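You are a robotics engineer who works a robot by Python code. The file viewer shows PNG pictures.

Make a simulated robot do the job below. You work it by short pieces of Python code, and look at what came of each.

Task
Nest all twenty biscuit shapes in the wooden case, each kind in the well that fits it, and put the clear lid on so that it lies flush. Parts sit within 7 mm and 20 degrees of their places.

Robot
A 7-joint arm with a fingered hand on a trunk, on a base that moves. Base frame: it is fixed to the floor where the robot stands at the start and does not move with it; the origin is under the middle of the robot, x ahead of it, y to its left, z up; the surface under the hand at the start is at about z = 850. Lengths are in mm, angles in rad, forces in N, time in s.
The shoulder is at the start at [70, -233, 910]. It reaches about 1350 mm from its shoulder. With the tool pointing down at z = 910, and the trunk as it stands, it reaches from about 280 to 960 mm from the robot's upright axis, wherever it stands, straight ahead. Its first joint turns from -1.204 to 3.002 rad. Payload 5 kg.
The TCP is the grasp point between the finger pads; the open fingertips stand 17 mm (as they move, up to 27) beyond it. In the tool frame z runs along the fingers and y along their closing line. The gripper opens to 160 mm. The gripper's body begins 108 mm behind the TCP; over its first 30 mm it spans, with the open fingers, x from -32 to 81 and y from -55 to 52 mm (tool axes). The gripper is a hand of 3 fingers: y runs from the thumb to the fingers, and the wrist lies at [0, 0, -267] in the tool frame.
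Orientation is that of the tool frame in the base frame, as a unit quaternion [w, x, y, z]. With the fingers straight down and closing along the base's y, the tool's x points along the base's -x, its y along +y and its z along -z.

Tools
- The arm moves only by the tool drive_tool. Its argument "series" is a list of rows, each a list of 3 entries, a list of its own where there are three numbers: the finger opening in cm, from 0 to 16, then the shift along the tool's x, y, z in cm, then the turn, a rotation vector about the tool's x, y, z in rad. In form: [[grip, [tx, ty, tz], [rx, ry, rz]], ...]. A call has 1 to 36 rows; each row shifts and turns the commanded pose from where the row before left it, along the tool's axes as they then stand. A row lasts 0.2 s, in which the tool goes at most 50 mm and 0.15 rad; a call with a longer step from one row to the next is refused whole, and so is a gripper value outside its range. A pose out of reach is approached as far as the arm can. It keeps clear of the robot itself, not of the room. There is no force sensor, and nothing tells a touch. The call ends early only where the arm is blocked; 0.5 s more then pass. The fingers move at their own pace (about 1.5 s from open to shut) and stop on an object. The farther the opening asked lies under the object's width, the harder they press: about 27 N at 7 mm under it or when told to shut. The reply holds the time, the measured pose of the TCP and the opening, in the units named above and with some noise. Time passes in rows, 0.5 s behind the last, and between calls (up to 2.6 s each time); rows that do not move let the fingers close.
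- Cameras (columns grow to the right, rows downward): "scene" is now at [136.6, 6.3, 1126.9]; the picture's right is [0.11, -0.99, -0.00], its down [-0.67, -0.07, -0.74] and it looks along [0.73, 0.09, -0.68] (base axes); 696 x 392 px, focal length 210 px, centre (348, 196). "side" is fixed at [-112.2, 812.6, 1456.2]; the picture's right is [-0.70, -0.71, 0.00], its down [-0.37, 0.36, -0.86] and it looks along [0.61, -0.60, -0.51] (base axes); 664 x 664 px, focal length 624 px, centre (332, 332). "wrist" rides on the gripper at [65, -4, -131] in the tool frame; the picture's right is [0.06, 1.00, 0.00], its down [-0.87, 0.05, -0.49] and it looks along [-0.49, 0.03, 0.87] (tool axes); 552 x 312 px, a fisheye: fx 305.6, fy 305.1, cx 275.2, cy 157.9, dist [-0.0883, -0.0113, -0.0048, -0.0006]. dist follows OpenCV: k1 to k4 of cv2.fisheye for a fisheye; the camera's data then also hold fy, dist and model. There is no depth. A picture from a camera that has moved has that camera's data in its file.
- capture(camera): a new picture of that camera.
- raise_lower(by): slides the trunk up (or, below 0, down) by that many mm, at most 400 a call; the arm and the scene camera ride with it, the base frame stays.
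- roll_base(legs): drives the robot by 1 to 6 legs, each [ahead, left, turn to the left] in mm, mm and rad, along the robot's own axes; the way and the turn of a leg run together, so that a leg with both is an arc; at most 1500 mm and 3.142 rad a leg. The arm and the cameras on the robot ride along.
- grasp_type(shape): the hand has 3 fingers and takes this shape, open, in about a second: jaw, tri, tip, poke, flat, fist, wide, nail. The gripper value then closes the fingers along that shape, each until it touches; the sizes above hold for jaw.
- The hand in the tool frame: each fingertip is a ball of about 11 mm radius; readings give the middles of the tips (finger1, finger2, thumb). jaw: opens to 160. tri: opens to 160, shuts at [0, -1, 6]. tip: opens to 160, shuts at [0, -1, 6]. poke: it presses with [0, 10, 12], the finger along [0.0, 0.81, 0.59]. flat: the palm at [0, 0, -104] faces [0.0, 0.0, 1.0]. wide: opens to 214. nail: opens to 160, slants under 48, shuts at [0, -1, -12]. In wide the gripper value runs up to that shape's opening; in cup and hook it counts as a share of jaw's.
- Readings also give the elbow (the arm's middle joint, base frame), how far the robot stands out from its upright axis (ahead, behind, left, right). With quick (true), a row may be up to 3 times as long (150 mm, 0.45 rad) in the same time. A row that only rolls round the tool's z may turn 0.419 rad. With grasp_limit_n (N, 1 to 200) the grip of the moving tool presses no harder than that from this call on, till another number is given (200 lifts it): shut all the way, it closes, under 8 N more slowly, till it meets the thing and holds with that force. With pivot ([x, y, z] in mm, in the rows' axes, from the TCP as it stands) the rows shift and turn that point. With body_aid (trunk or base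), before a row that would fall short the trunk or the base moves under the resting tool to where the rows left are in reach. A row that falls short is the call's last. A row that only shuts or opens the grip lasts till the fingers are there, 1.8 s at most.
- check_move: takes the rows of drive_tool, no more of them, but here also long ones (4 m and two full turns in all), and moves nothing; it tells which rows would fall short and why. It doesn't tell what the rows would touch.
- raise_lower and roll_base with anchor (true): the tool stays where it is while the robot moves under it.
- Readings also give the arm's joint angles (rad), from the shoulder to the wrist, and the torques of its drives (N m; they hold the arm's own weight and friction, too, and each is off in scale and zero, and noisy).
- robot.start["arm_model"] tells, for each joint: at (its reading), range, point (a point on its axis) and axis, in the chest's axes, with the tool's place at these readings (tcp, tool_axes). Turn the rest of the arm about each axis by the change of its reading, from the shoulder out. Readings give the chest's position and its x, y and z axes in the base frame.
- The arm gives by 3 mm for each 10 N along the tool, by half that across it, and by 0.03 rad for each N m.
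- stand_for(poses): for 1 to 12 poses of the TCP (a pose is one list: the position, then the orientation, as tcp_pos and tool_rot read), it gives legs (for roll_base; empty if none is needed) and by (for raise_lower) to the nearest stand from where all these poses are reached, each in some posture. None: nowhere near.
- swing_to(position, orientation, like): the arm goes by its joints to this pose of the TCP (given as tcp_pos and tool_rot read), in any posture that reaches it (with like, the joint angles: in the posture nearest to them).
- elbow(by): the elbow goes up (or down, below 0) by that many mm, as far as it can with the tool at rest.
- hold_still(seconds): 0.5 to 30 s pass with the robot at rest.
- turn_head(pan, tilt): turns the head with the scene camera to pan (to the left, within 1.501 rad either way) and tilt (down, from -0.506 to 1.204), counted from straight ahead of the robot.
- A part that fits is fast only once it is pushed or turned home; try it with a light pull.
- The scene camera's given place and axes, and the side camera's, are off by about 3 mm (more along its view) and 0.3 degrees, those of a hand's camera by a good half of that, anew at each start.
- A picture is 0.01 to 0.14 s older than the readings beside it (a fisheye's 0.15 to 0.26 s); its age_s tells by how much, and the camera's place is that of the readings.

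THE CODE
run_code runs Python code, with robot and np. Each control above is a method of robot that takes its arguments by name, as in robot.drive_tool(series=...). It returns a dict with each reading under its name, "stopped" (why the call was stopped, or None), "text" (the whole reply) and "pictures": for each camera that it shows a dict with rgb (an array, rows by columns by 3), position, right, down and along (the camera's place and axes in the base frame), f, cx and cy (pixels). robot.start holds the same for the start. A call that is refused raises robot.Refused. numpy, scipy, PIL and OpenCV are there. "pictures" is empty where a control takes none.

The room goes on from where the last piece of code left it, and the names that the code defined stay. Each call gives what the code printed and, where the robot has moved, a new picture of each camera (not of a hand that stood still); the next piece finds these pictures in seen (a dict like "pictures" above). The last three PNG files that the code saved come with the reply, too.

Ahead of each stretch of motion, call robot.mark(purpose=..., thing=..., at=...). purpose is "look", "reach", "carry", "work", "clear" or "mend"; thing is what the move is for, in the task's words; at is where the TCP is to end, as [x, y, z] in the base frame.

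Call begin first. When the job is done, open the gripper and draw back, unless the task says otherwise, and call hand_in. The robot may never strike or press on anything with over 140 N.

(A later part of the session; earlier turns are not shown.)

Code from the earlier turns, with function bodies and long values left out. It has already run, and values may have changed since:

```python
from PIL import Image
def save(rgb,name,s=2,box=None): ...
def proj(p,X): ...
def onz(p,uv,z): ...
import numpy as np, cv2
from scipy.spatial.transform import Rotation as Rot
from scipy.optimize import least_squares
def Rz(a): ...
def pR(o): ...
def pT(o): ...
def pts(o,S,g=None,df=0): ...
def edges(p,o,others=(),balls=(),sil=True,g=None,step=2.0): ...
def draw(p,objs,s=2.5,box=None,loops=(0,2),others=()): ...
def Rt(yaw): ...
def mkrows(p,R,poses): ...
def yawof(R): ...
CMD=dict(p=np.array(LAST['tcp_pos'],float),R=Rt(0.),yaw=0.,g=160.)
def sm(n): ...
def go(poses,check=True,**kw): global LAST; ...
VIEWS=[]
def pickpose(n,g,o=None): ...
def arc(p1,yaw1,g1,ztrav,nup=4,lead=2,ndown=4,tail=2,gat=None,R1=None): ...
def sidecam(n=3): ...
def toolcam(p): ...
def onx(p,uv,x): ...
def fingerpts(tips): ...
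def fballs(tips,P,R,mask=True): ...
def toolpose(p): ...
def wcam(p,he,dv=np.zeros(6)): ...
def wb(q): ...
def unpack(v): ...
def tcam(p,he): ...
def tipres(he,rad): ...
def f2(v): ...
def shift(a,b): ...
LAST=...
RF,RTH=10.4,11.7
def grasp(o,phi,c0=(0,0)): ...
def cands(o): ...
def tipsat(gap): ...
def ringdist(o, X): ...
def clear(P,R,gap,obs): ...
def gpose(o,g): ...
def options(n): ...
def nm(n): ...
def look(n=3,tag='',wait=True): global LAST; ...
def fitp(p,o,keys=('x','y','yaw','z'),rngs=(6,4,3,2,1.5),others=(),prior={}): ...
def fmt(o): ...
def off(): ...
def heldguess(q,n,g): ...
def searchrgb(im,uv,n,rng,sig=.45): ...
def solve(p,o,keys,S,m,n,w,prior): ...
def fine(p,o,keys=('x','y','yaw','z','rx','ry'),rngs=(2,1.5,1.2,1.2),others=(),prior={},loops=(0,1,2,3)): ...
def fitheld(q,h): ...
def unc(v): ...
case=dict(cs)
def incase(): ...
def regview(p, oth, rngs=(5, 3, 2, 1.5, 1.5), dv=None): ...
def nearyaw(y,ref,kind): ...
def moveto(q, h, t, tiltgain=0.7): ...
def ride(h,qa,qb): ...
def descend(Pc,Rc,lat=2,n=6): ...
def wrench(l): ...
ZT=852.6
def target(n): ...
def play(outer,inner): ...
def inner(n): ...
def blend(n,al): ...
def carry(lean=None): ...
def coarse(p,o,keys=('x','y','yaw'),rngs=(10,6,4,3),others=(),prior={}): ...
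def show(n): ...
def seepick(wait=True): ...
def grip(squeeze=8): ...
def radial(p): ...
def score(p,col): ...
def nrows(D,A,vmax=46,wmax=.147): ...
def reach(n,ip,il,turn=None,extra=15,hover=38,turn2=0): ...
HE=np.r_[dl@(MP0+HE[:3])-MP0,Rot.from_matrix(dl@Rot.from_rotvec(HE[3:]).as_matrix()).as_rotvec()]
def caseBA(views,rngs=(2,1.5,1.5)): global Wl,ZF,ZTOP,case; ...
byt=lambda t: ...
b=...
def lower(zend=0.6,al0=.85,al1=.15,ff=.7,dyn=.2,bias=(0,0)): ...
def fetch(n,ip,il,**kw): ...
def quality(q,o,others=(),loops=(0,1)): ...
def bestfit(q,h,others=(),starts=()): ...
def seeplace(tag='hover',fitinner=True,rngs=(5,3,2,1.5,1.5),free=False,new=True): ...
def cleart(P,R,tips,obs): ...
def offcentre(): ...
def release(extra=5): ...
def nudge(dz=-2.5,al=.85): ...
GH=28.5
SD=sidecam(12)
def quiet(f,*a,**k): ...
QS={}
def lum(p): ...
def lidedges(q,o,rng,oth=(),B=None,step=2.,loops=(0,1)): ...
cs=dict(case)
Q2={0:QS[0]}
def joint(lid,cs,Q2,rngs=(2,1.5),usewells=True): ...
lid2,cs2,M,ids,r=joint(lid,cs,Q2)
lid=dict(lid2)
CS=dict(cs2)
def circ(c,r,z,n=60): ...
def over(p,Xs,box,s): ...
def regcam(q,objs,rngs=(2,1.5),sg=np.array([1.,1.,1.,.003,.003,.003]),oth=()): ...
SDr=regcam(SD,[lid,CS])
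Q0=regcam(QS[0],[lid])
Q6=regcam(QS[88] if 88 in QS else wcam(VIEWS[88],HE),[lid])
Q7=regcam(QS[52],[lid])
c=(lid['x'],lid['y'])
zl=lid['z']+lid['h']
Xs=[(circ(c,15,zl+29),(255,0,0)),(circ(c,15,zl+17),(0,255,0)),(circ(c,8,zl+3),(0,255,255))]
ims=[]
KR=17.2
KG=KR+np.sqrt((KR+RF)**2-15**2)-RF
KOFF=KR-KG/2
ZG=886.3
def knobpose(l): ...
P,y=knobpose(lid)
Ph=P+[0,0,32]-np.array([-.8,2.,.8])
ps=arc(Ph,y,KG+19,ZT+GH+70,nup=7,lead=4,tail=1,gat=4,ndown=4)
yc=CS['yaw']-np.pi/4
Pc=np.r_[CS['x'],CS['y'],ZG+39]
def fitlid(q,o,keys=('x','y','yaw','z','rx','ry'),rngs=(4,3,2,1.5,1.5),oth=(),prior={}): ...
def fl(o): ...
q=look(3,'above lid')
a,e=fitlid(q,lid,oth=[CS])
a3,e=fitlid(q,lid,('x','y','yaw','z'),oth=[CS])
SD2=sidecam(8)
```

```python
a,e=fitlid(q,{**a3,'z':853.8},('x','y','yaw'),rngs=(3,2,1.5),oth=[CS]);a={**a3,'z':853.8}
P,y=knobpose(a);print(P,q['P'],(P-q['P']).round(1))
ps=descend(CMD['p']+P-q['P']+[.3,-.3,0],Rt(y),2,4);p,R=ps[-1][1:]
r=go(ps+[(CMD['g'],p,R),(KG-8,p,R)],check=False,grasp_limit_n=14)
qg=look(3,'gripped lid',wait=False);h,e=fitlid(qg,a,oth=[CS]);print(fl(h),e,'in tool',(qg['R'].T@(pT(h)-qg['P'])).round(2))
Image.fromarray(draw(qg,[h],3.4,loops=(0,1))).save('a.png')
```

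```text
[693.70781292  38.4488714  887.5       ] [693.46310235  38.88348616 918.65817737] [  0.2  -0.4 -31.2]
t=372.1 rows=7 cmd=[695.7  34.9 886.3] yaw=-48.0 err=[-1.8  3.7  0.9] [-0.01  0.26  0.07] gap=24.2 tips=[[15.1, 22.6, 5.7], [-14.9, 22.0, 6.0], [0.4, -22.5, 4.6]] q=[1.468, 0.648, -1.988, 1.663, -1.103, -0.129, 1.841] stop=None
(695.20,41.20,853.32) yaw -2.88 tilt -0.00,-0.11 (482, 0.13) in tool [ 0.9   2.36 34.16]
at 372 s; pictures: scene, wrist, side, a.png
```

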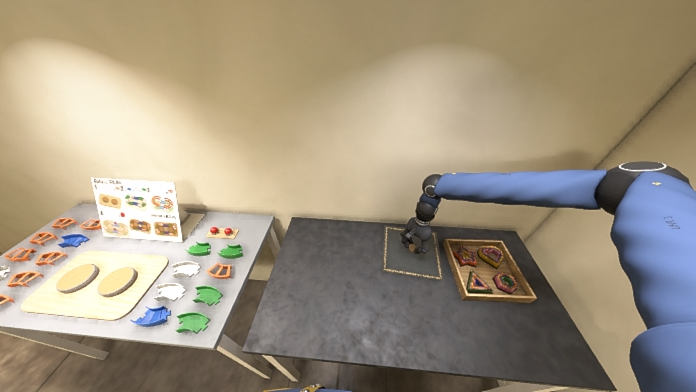

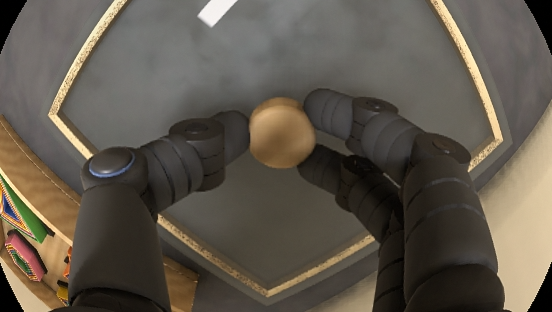

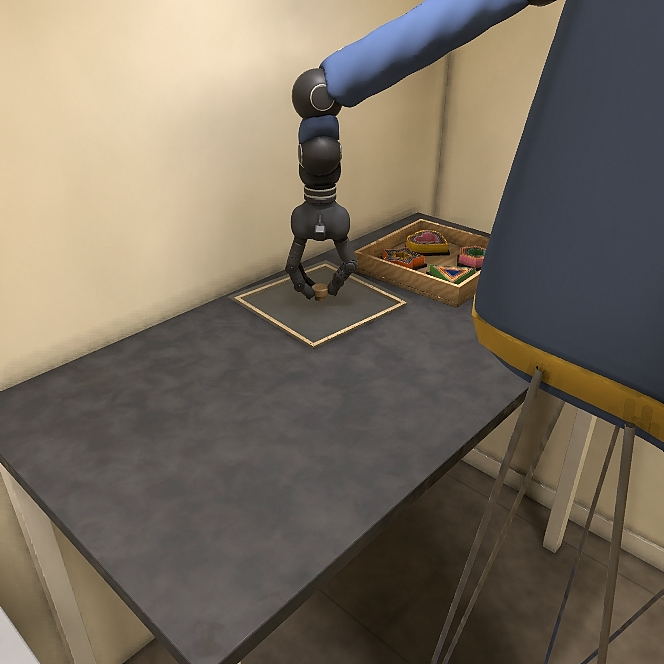

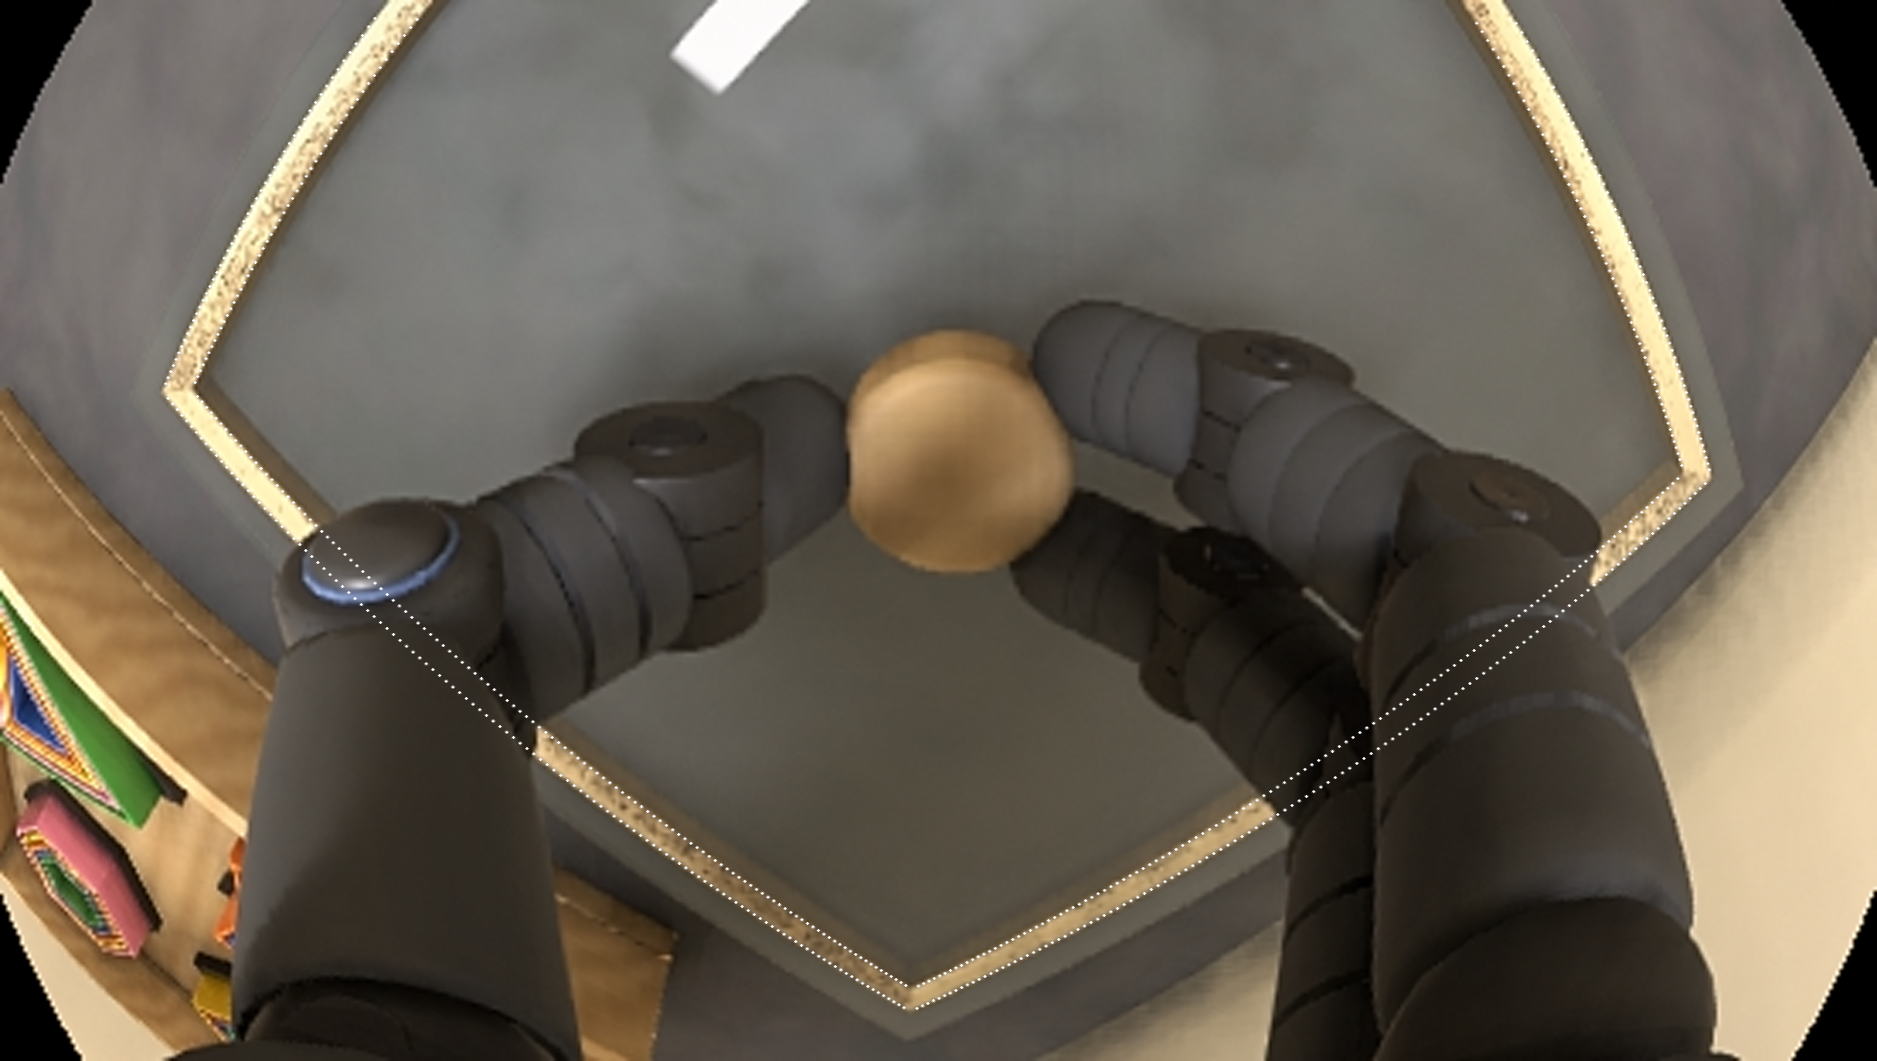

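```python
def cl(o,r,z): return circ((0,0),r,z)@pR(o).T+pT(o)
ims=[]
for p,o in((q,a3),(qg,h)):
    u=proj(p,cl(o,0,30))[0].round().astype(int);w=50
    ims.append(over(p,[(cl(o,17,35.2),(255,0,0)),(cl(o,17,22.6),(0,255,0)),(cl(o,15,35.2),(0,0,255))],(u[0]-w,u[1]-w,u[0]+w,u[1]+w),9))
Image.fromarray(np.hstack(ims)).save('a.png')
SD3=sidecam(8);save(SD3['rgb'],'b.png',14,(280,255,360,315))
print(LAST['text'])
```

```text
clock: 372.1
tcp_pos: [693.9, 38.6, 887.2]
tool_rot: [-0.002, 0.406, 0.914, -0.001]
finger_gap: 24.2
shape: jaw
fingertips: [[15.1, 22.6, 5.7], [-14.9, 22.0, 6.0], [0.4, -22.5, 4.6]]
joint angles: [1.468, 0.648, -1.988, 1.663, -1.103, -0.129, 1.841]
joint torques: [48.87, 1.79, 19.08, -1.19, -0.08, -0.16, 0.18]
elbow: [485.2, -273.5, 1448.8]
joints allow a turn about the tool's z of: [1.222, -5.061]
trunk travel left (down, up): [-900.0, 40.0]
robot x, y, heading: [-46.3, 272.2, 0.002]
stands out: [826.0, 280.0, 280.0, 648.0]
chest position: [-41.5, 265.1, 1510.3]
chest axes: [[1.0, -0.0007, -0.0048], [0.0008, 1.0, 0.004], [0.0048, -0.004, 1.0]]
head pan, tilt: [0.113, 0.738]
at 372 s; pictures: a.png, b.png
```

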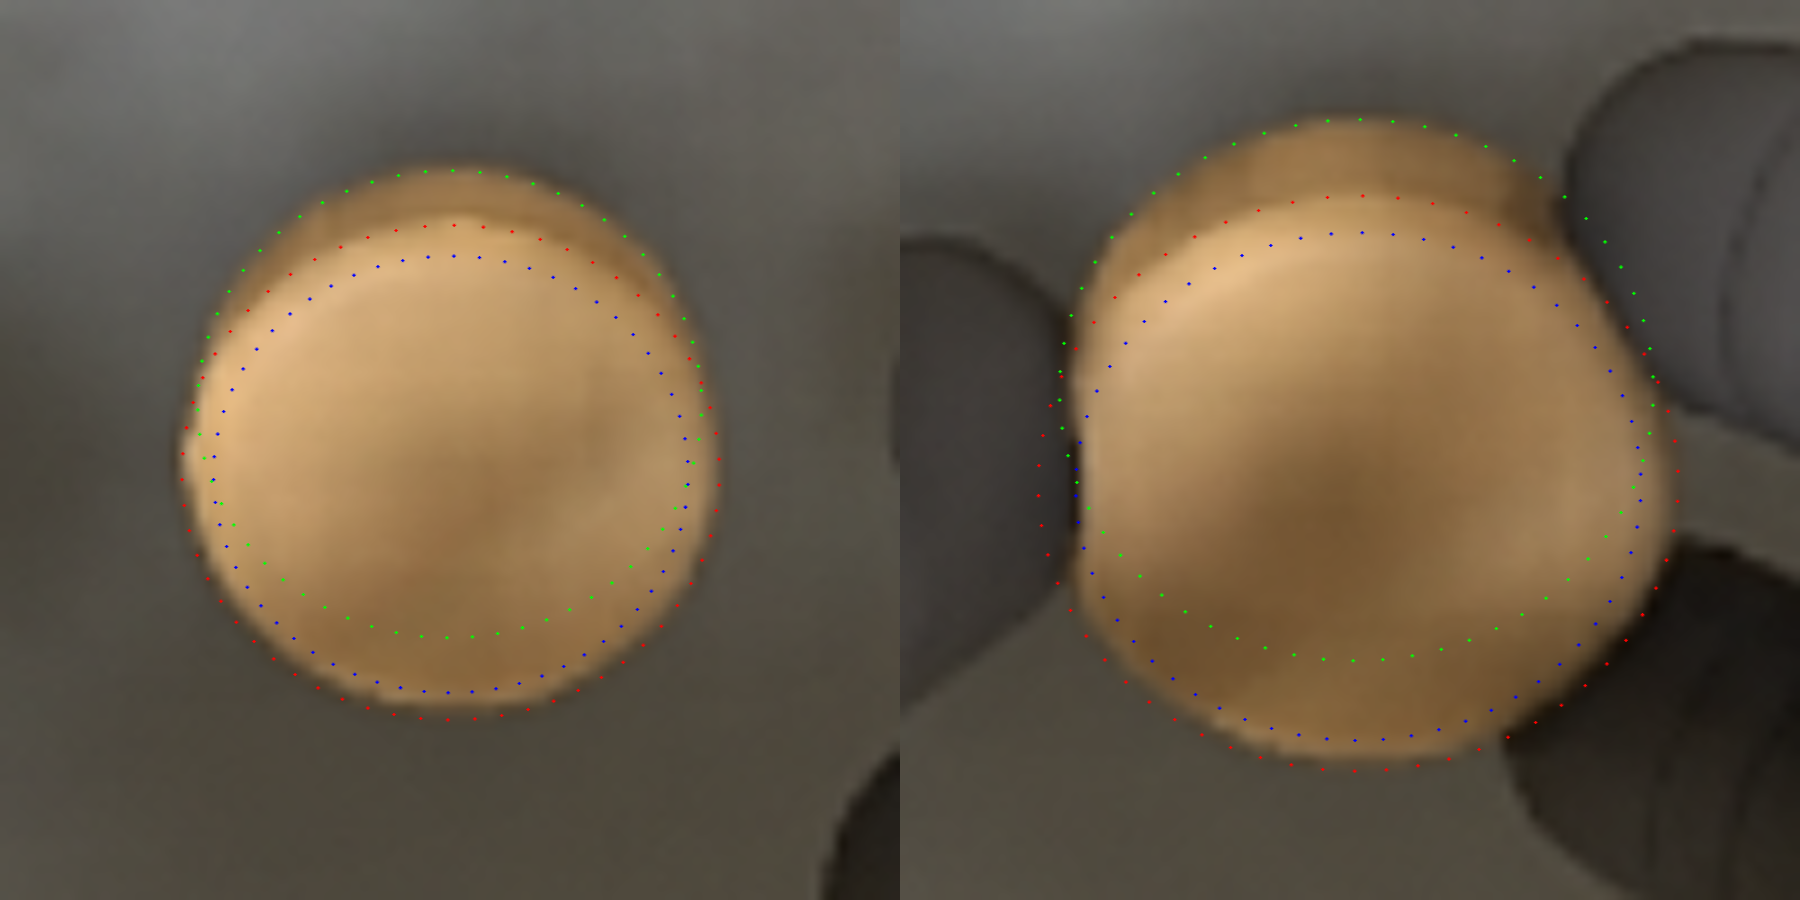

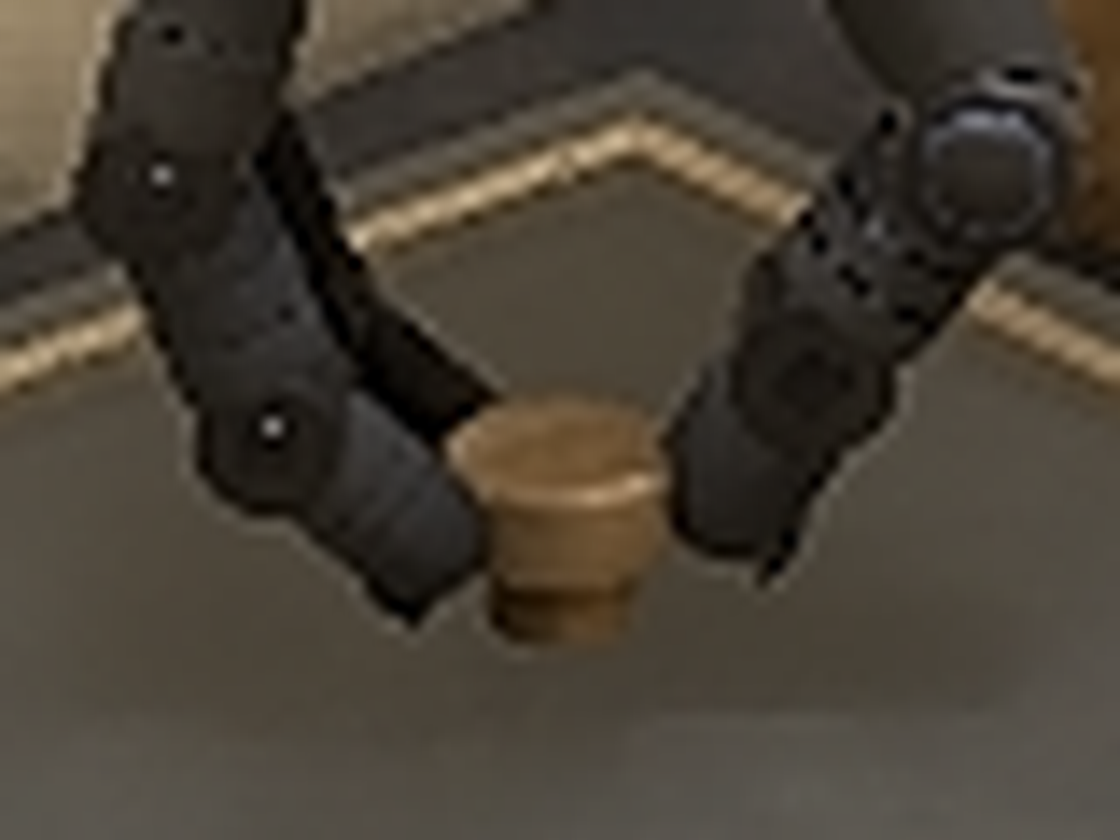

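```python
PT=np.r_[CS['x'],CS['y'],CS['z']+CS['h']-lid['h']]
robot.mark(purpose='carry',thing='clear lid',at=(PT+[-1.5,-1.5,34]).tolist())
p=CMD['p'].copy()
go([(CMD['g'],p+[0,0,66*s],CMD['R']) for s in sm(7)],check=False)
q1=look(3,'lifted lid');h1,e=fitlid(q1,ride(h,qg,q1),rngs=(6,4,3,2,1.5,1.5));print(fl(h1),e,'in tool',(q1['R'].T@(pT(h1)-q1['P'])).round(2))
Image.fromarray(draw(q1,[h1],3.4,loops=(0,1))).save('a.png')
```

```text
t=374.0 rows=7 cmd=[695.7  34.9 952.3] yaw=-48.0 err=[-1.3  4.2 -0.1] [-0.06  0.15  0.07] gap=23.0 tips=[[14.7, 22.0, 6.9], [-14.9, 22.0, 6.0], [0.4, -22.5, 4.6]] q=[1.539, 0.677, -1.953, 1.737, -1.182, -0.093, 1.883] stop=None
(694.79,41.66,916.95) yaw -2.73 tilt -0.53,1.65 (282, 0.2) in tool [ 1.32  2.33 35.27]
at 374 s; pictures: scene, wrist, side, a.png
```

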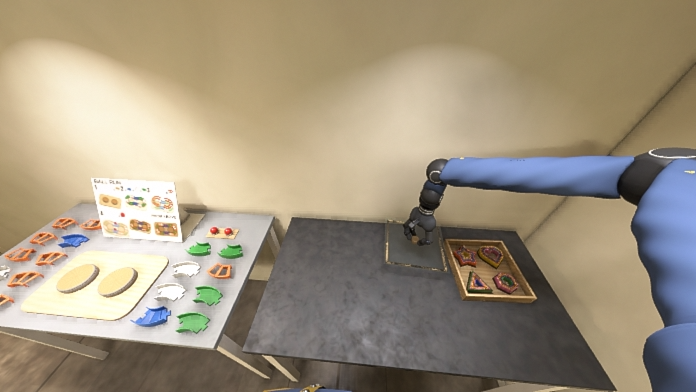

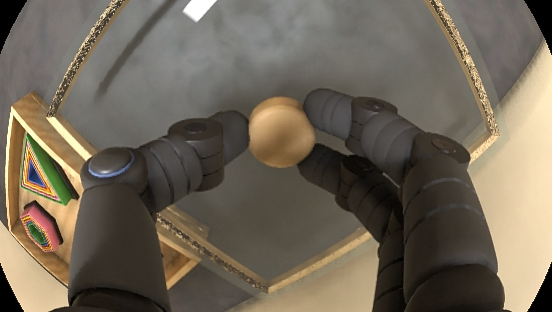

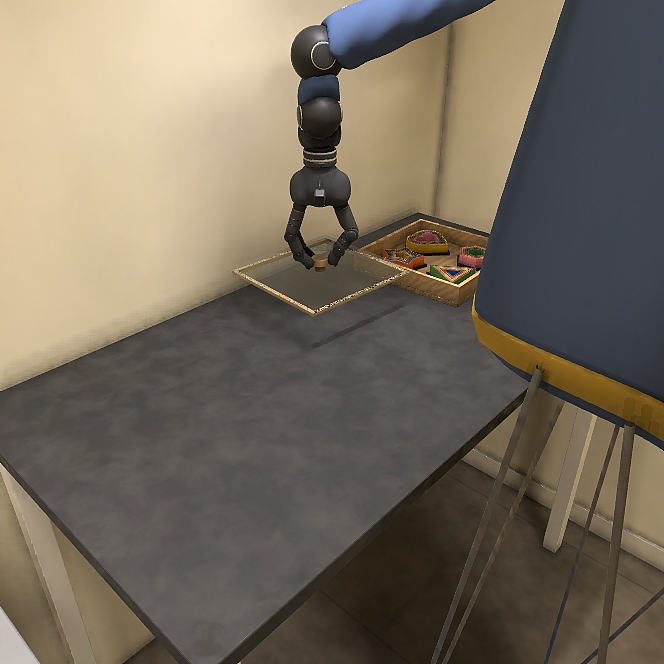

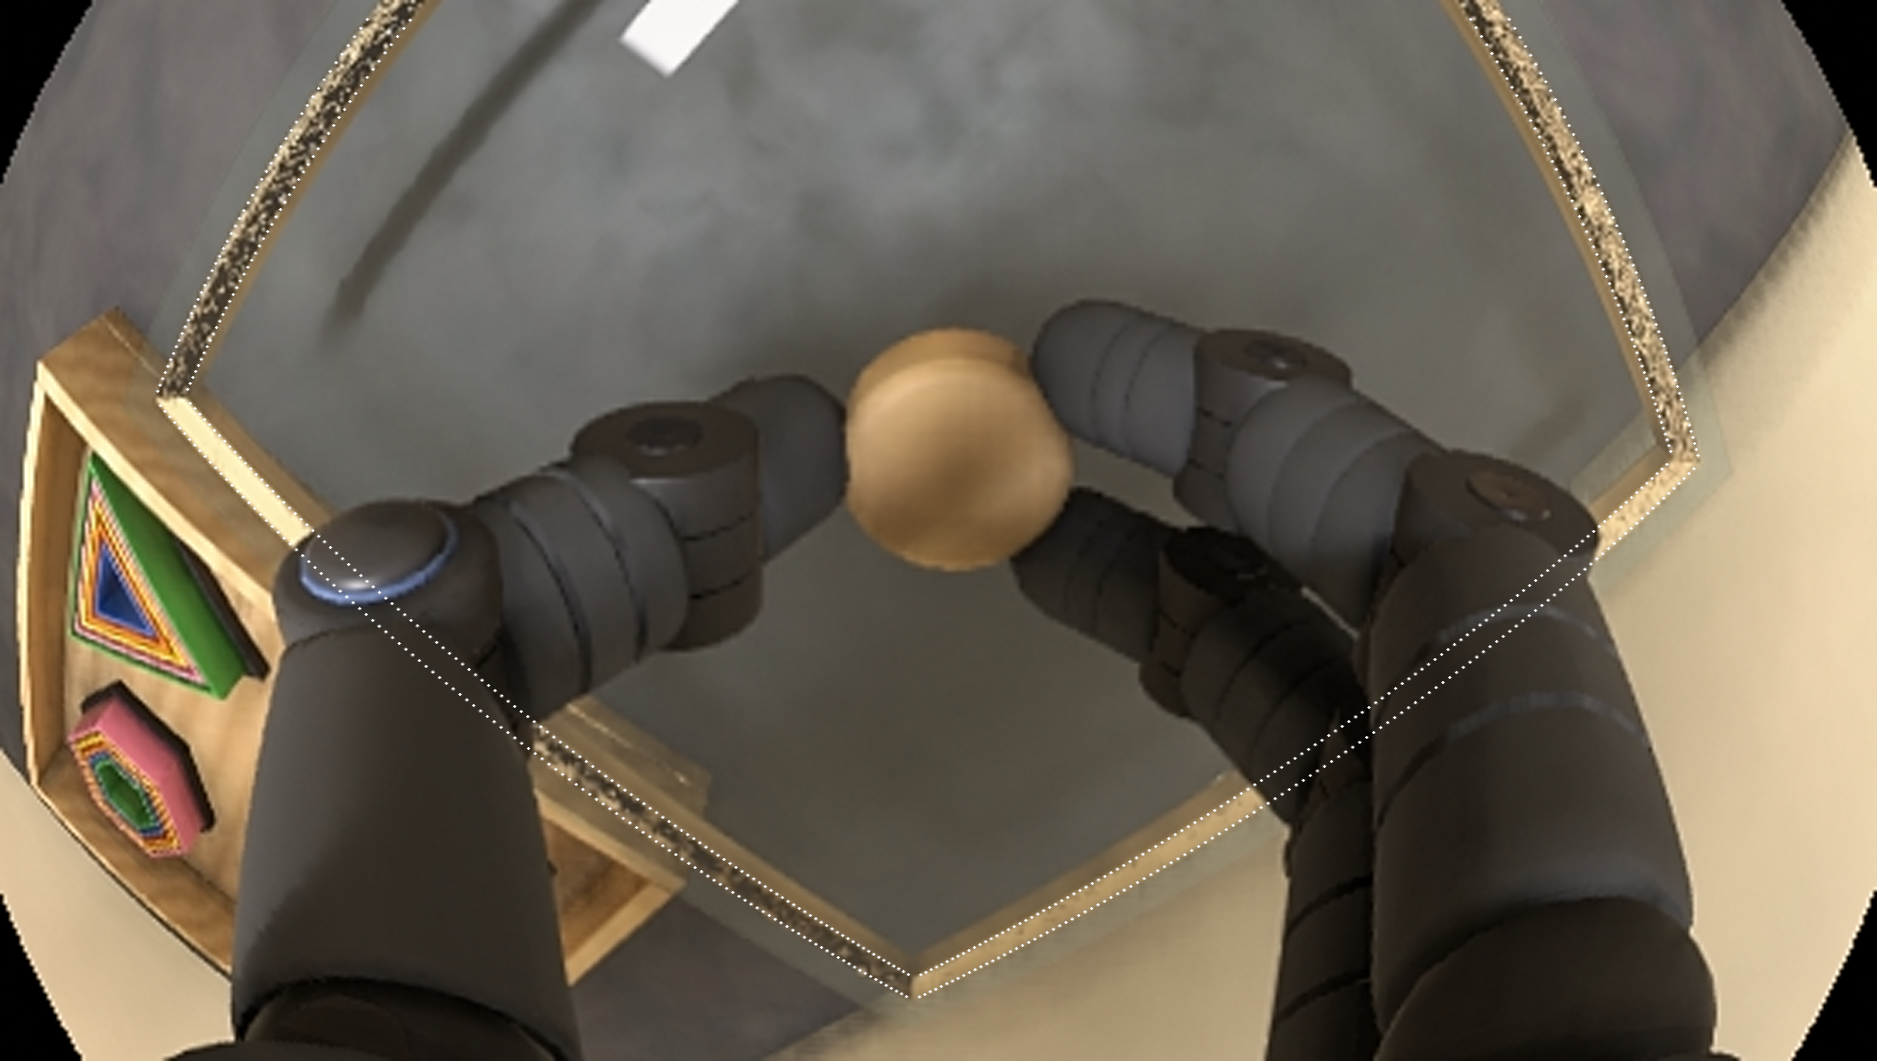

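```python
q2=look(4,'lifted lid 2',wait=False);print(LAST['clock'],q2['rd']['clock'],q2['rd']['finger_gap'],q2['rd']['fingertips'])
def glint(p):
    m=(p['rgb'].min(2)>235)[:45,170:240];yy,xx=np.nonzero(m);return (round(xx.mean()+170,2),round(yy.mean(),2),len(xx)) if len(xx) else None
def knobc(p):
    r=p['rgb'][85:180,235:330];w=np.clip((r[...,0]-r[...,2]-25)/20,0,1);yy,xx=np.mgrid[85:180,235:330];return np.round([(w*xx).sum()/w.sum(),(w*yy).sum()/w.sum(),w.sum()],2)
for p in(qg,q1,q2): print(glint(p),knobc(p))
def edgeset(q,o,loops,rng,oth=(),step=2.,thr=6):
    S_,uv,nn=edges(q,o,oth,wb(q) if 'tips' in q else (),sil=False,step=step);k=np.isin(S_[2],loops);S_=tuple(a[k] for a in S_);uv=uv[k];nn=nn[k]
    m,b=searchrgb(q['rgb'],uv,nn,rng);k=b>thr;return tuple(a[k] for a in S_),m[k],nn[k]
def fit3(q,o,loops=(3,),rngs=(1.5,1.2,1.2),keys=('x','y','yaw','z','rx','ry')):
    for rng in rngs:
        S_,m,n=edgeset(q,o,loops,rng);o,res=solve(q,o,keys,S_,m,n,np.ones(len(m)),{})
    return o,(len(m),round(float(np.median(abs(res))),2))
def intool(q,o):
    Rr=q['R'].T@pR(o);return (q['R'].T@(pT(o)-q['P'])).round(2),np.degrees(Rot.from_matrix(Rr@(Rt(-np.pi/4).T).T).as_rotvec()).round(2)
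for nm_,p,o in(('above',q,a3),('grip',qg,h),('l1',q1,h1),('l2',q2,h1)):
    b,e=fitlid(p,o,rngs=(2,1.5,1.5));print(nm_,'top',fl(b),e,intool(p,b))
    b,e=fit3(p,o);print(nm_,'bot',fl(b),e,intool(p,b))
    b,e=fit3(p,o,(0,1,3));print(nm_,'all',fl(b),e,intool(p,b))
Image.fromarray(np.hstack([draw(q2,[b],6,(30,0,150,170),loops=(0,1,3)),draw(q2,[b],6,(410,0,530,170),loops=(0,1,3))])).save('a.png')
Image.fromarray(draw(q2,[b],7,(150,200,390,312),loops=(0,1,3))).save('b.png')
```

```text
Traceback (most recent call last):
  File "code95", line 1, in <module>
    q2=look(4,'lifted lid 2',wait=False);print(LAST['clock'],q2['rd']['clock'],q2['rd']['finger_gap'],q2['rd']['fingertips'])
                                                             ~~~~~~~~^^^^^^^^^
KeyError: 'clock'
at 374 s; pictures: none, as the robot has not moved
```

```python
print(q2['rd'])
def glint(p):
    m=(p['rgb'].min(2)>235)[:45,170:240];yy,xx=np.nonzero(m);return (round(xx.mean()+170,2),round(yy.mean(),2),len(xx)) if len(xx) else None
def knobc(p):
    r=p['rgb'][85:180,235:330];w=np.clip((r[...,0]-r[...,2]-25)/20,0,1);yy,xx=np.mgrid[85:180,235:330];return np.round([(w*xx).sum()/w.sum(),(w*yy).sum()/w.sum(),w.sum()],2)
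for p in(qg,q1,q2): print(glint(p),knobc(p))
def edgeset(q,o,loops,rng,oth=(),step=2.,thr=6):
    S_,uv,nn=edges(q,o,oth,wb(q) if 'tips' in q else (),sil=False,step=step);k=np.isin(S_[2],loops);S_=tuple(a[k] for a in S_);uv=uv[k];nn=nn[k]
    m,b=searchrgb(q['rgb'],uv,nn,rng);k=b>thr;return tuple(a[k] for a in S_),m[k],nn[k]
def fit3(q,o,loops=(3,),rngs=(1.5,1.2,1.2),keys=('x','y','yaw','z','rx','ry')):
    o={'rx':0.,'ry':0.,**o}
    for rng in rngs:
        S_,m,n=edgeset(q,o,loops,rng);o,res=solve(q,o,keys,S_,m,n,np.ones(len(m)),{})
    return o,(len(m),round(float(np.median(abs(res))),2))
def intool(q,o):
    Rr=q['R'].T@pR(o);return (q['R'].T@(pT(o)-q['P'])).round(2),np.degrees(Rot.from_matrix(Rr@Rt(-np.pi/4)).as_rotvec()).round(2)
for nm_,p,o in(('above',q,a3),('grip',qg,h),('l1',q1,h1),('l2',q2,h1)):
    b,e=fitlid(p,o,rngs=(2,1.5,1.5));print(nm_,'top',fl(b),e,intool(p,b))
    b,e=fit3(p,o);print(nm_,'bot',fl(b),e,intool(p,b))
    b,e=fit3(p,o,(0,1,3));print(nm_,'all',fl(b),e,intool(p,b))
Image.fromarray(np.hstack([draw(q2,[b],6,(30,0,150,170),loops=(0,1,3)),draw(q2,[b],6,(410,0,530,170),loops=(0,1,3))])).save('a.png')
Image.fromarray(draw(q2,[b],7,(150,200,390,312),loops=(0,1,3))).save('b.png')
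```

```text
{'stopped': None, 'taken': ''}
(np.float64(215.36), np.float64(9.97), 517) [ 280.34  133.09 3790.07]
(np.float64(198.17), np.float64(7.41), 362) [ 279.79  132.15 3770.6 ]
(np.float64(198.25), np.float64(7.34), 357) [ 279.79  132.15 3764.61]
above top (695.29,39.98,854.31) yaw -2.96 tilt -0.07,-0.05 (514, 0.11) (array([-0.48,  2.34, 64.34]), array([-0.21, -0.14, -0.01]))
above bot (694.95,40.00,852.82) yaw -2.86 tilt -0.10,-0.46 (216, 0.17) (array([-0.24,  2.1 , 65.83]), array([-0.49, -0.44, -0.11]))
above all (695.31,39.93,854.16) yaw -2.90 tilt -0.06,-0.03 (709, 0.2) (array([-0.53,  2.32, 64.49]), array([-0.2 , -0.13, -0.07]))
grip top (695.20,41.20,853.32) yaw -2.88 tilt -0.00,-0.11 (482, 0.13) (array([ 0.9 ,  2.36, 34.16]), array([-0.21, -0.19, -0.06]))
grip bot (695.50,41.08,851.69) yaw -2.98 tilt -0.04,-0.24 (188, 0.15) (array([ 0.6 ,  2.51, 35.78]), array([-0.29, -0.31,  0.04]))
grip all (695.18,41.07,853.13) yaw -2.80 tilt 0.02,-0.12 (667, 0.23) (array([ 0.81,  2.26, 34.35]), array([-0.24, -0.18, -0.14]))
l1 top (695.07,41.90,916.94) yaw -2.80 tilt -0.58,1.80 (286, 0.21) (array([ 1.3 ,  2.7 , 35.28]), array([ 1.5 ,  0.75, -0.15]))
l1 bot (694.65,40.92,915.80) yaw -2.65 tilt -0.21,1.56 (252, 0.1) (array([ 0.86,  1.73, 36.43]), array([ 1.08,  0.87, -0.3 ]))
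l1 all (694.92,41.33,916.62) yaw -2.72 tilt -0.39,1.70 (741, 0.46) (array([ 0.98,  2.2 , 35.6 ]), array([ 1.31,  0.83, -0.23]))
l2 top (695.22,41.99,916.94) yaw -2.85 tilt -0.62,1.85 (285, 0.22) (array([ 1.27,  2.87, 35.28]), array([ 1.57,  0.76, -0.1 ]))
l2 bot (694.63,40.92,915.79) yaw -2.64 tilt -0.21,1.55 (251, 0.1) (array([ 0.87,  1.71, 36.43]), array([ 1.07,  0.86, -0.31]))
l2 all (694.91,41.33,916.62) yaw -2.71 tilt -0.40,1.69 (742, 0.46) (array([ 0.99,  2.2 , 35.61]), array([ 1.3 ,  0.82, -0.23]))
at 374 s; pictures: a.png, b.png
```

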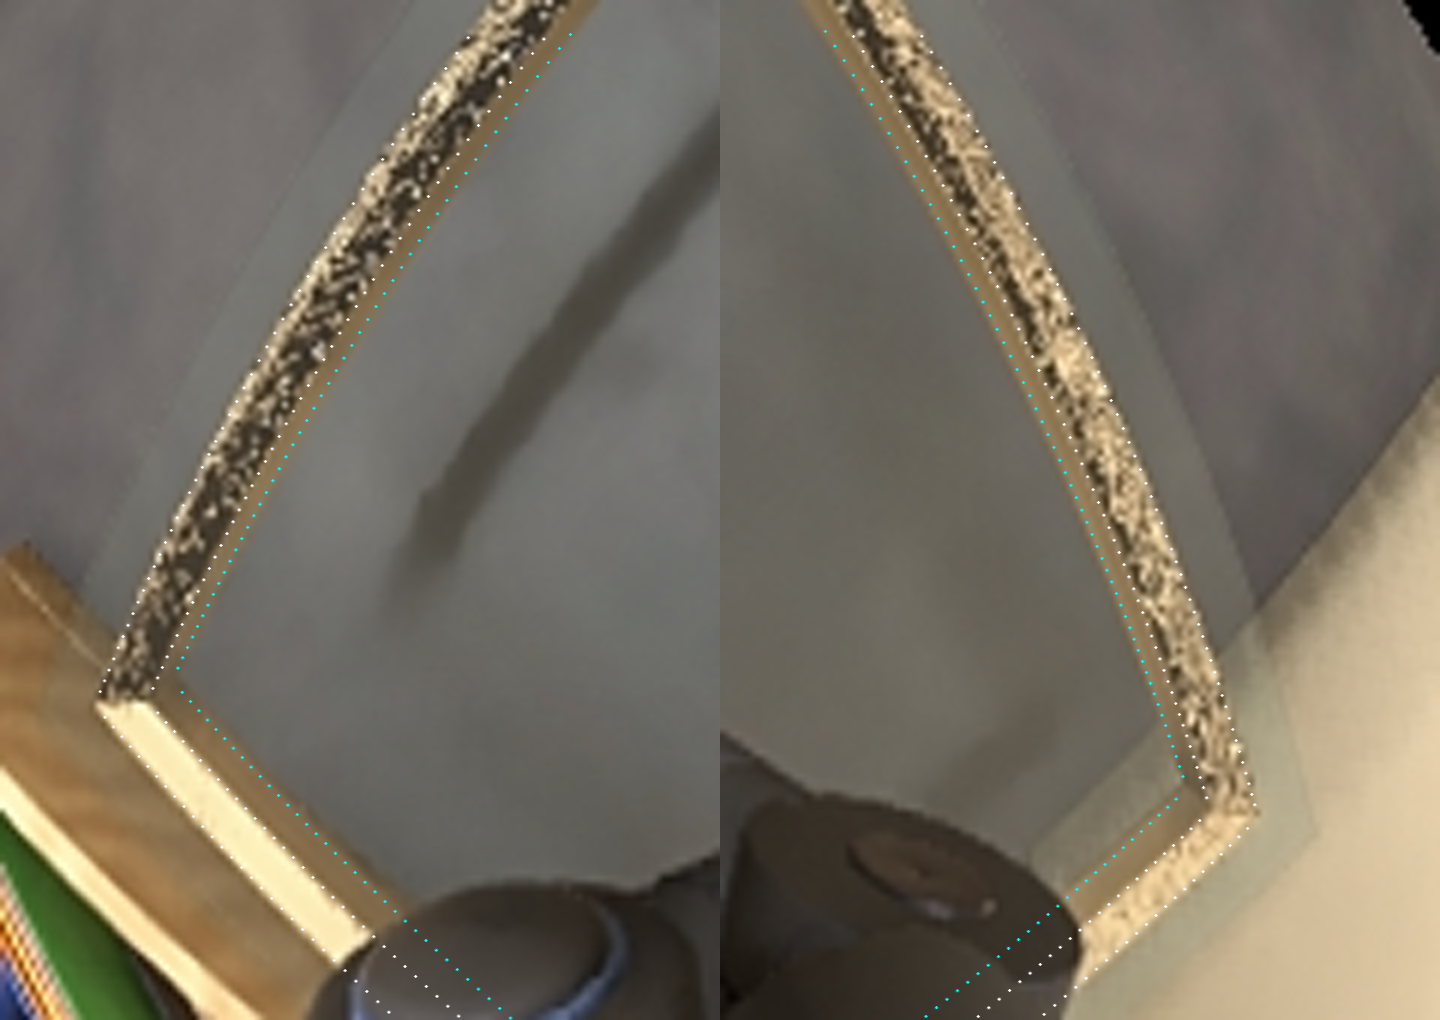

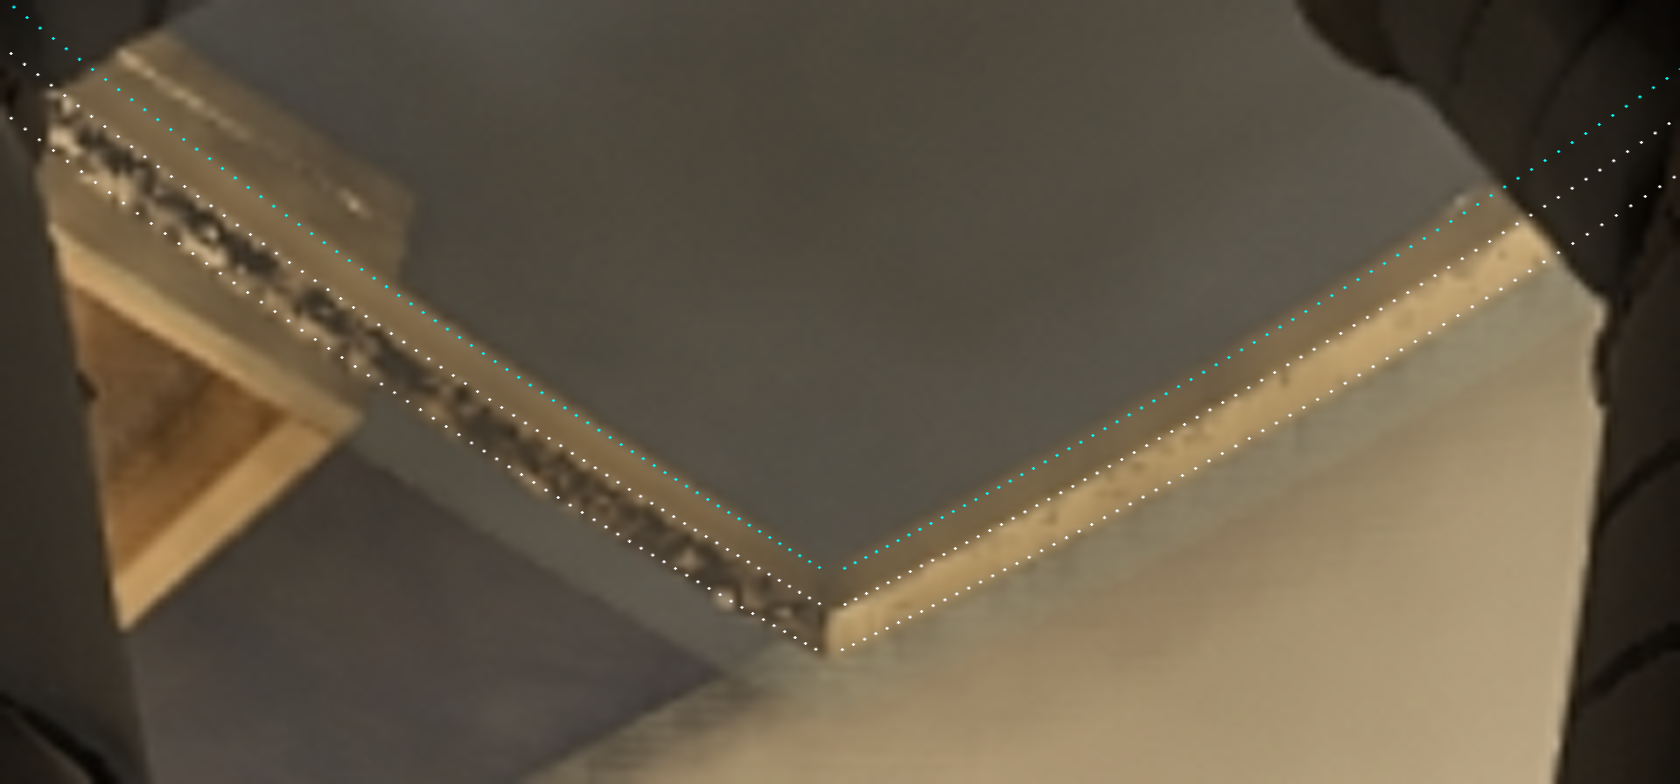

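```python
hb,e=fit3(q2,h1);hl={**hb,'z':hb['z']+1.4}
X=q2['R']@np.array([.3,-.1,0]);hl['x']+=X[0];hl['y']+=X[1]
ZL=CS['z']+CS['h']-lid['h'];LT={**lid,'x':CS['x'],'y':CS['y'],'yaw':CS['yaw'],'z':ZL,'rx':0.,'ry':0.}
def lidmove(q,h,t):
    dR=pR(t)@pR(h).T;P2=pT(t)+dR@(q['P']-pT(h));return CMD['p']+P2-q['P'],dR@CMD['R']
P,R=lidmove(q2,hl,{**LT,'z':ZL+16.5});print(P,np.degrees(yawof(R)),q2['P']-CMD['p'])
P=P+[-.3,1.3,0]
ps=arc(P,yawof(R),CMD['g'],CMD['p'][2]+3,nup=3,lead=0,ndown=4,tail=1,R1=R)
print(len(ps),np.degrees(Rot.from_matrix(ps[-1][2]@R.T).magnitude()))
for a_ in ps: print(a_[1].round(1),end=' ')
go(ps)
v=look(4,'hover lid');v=VIEWS[-1]
q0=wcam(v,HE);hr=ride(hl,q2,q0)
q3=regview(v,[hr]+incase());hr=ride(hl,q2,q3);print('ride',fl(hr));print('target',fl(LT))
print(glint(q3),knobc(q3))
Image.fromarray(draw(q3,[hr,CS],3.5,loops=(0,1,3))).save('a.png');save(q3['rgb'],'b.png',3.5)
```

```text
[ 633.82114646 -270.00415667  943.07421478] -40.46236986118014 [-1.64404975  4.31966862 -0.11164512]
12 2.3140302540623657e-15
[694.9  31.2 953.1] [691.9  16.3 954.6] [686.1 -12.1 955.3] [677.9 -51.9 955.3] [669.  -95.2 955.3] [ 660.2 -138.6  955.3] [ 651.3 -182.   955.3] [ 643.1 -221.7  955.3] [ 637.3 -250.1  953.4] [ 634.3 -265.1  949.2] [ 633.5 -268.7  945. ] [ 633.5 -268.7  943.1] t=377.2 rows=12 cmd=[ 633.5 -268.7  943.1] yaw=-40.5 err=[-1.6  2.7 -0.2] [-0.06  0.16  0.08] gap=20.8 tips=[[15.3, 20.8, 6.3], [-14.2, 20.9, 6.0], [-0.4, -23.1, 4.8]] q=[1.653, 1.127, -2.103, 1.749, -1.091, -0.059, 1.306] stop=None
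reg [ 0.2 -1.1  0.4] [-0.11 -0.02  0.03] [93, 44, 79, 24] 0.15
ride (633.41,-264.69,908.29) yaw 4.88 tilt -0.08,-0.09
target (633.16,-263.54,891.45) yaw 4.86 tilt 0.00,0.00
None [ 275.72  124.91 5335.69]
at 378 s; pictures: scene, wrist, side, a.png, b.png
```

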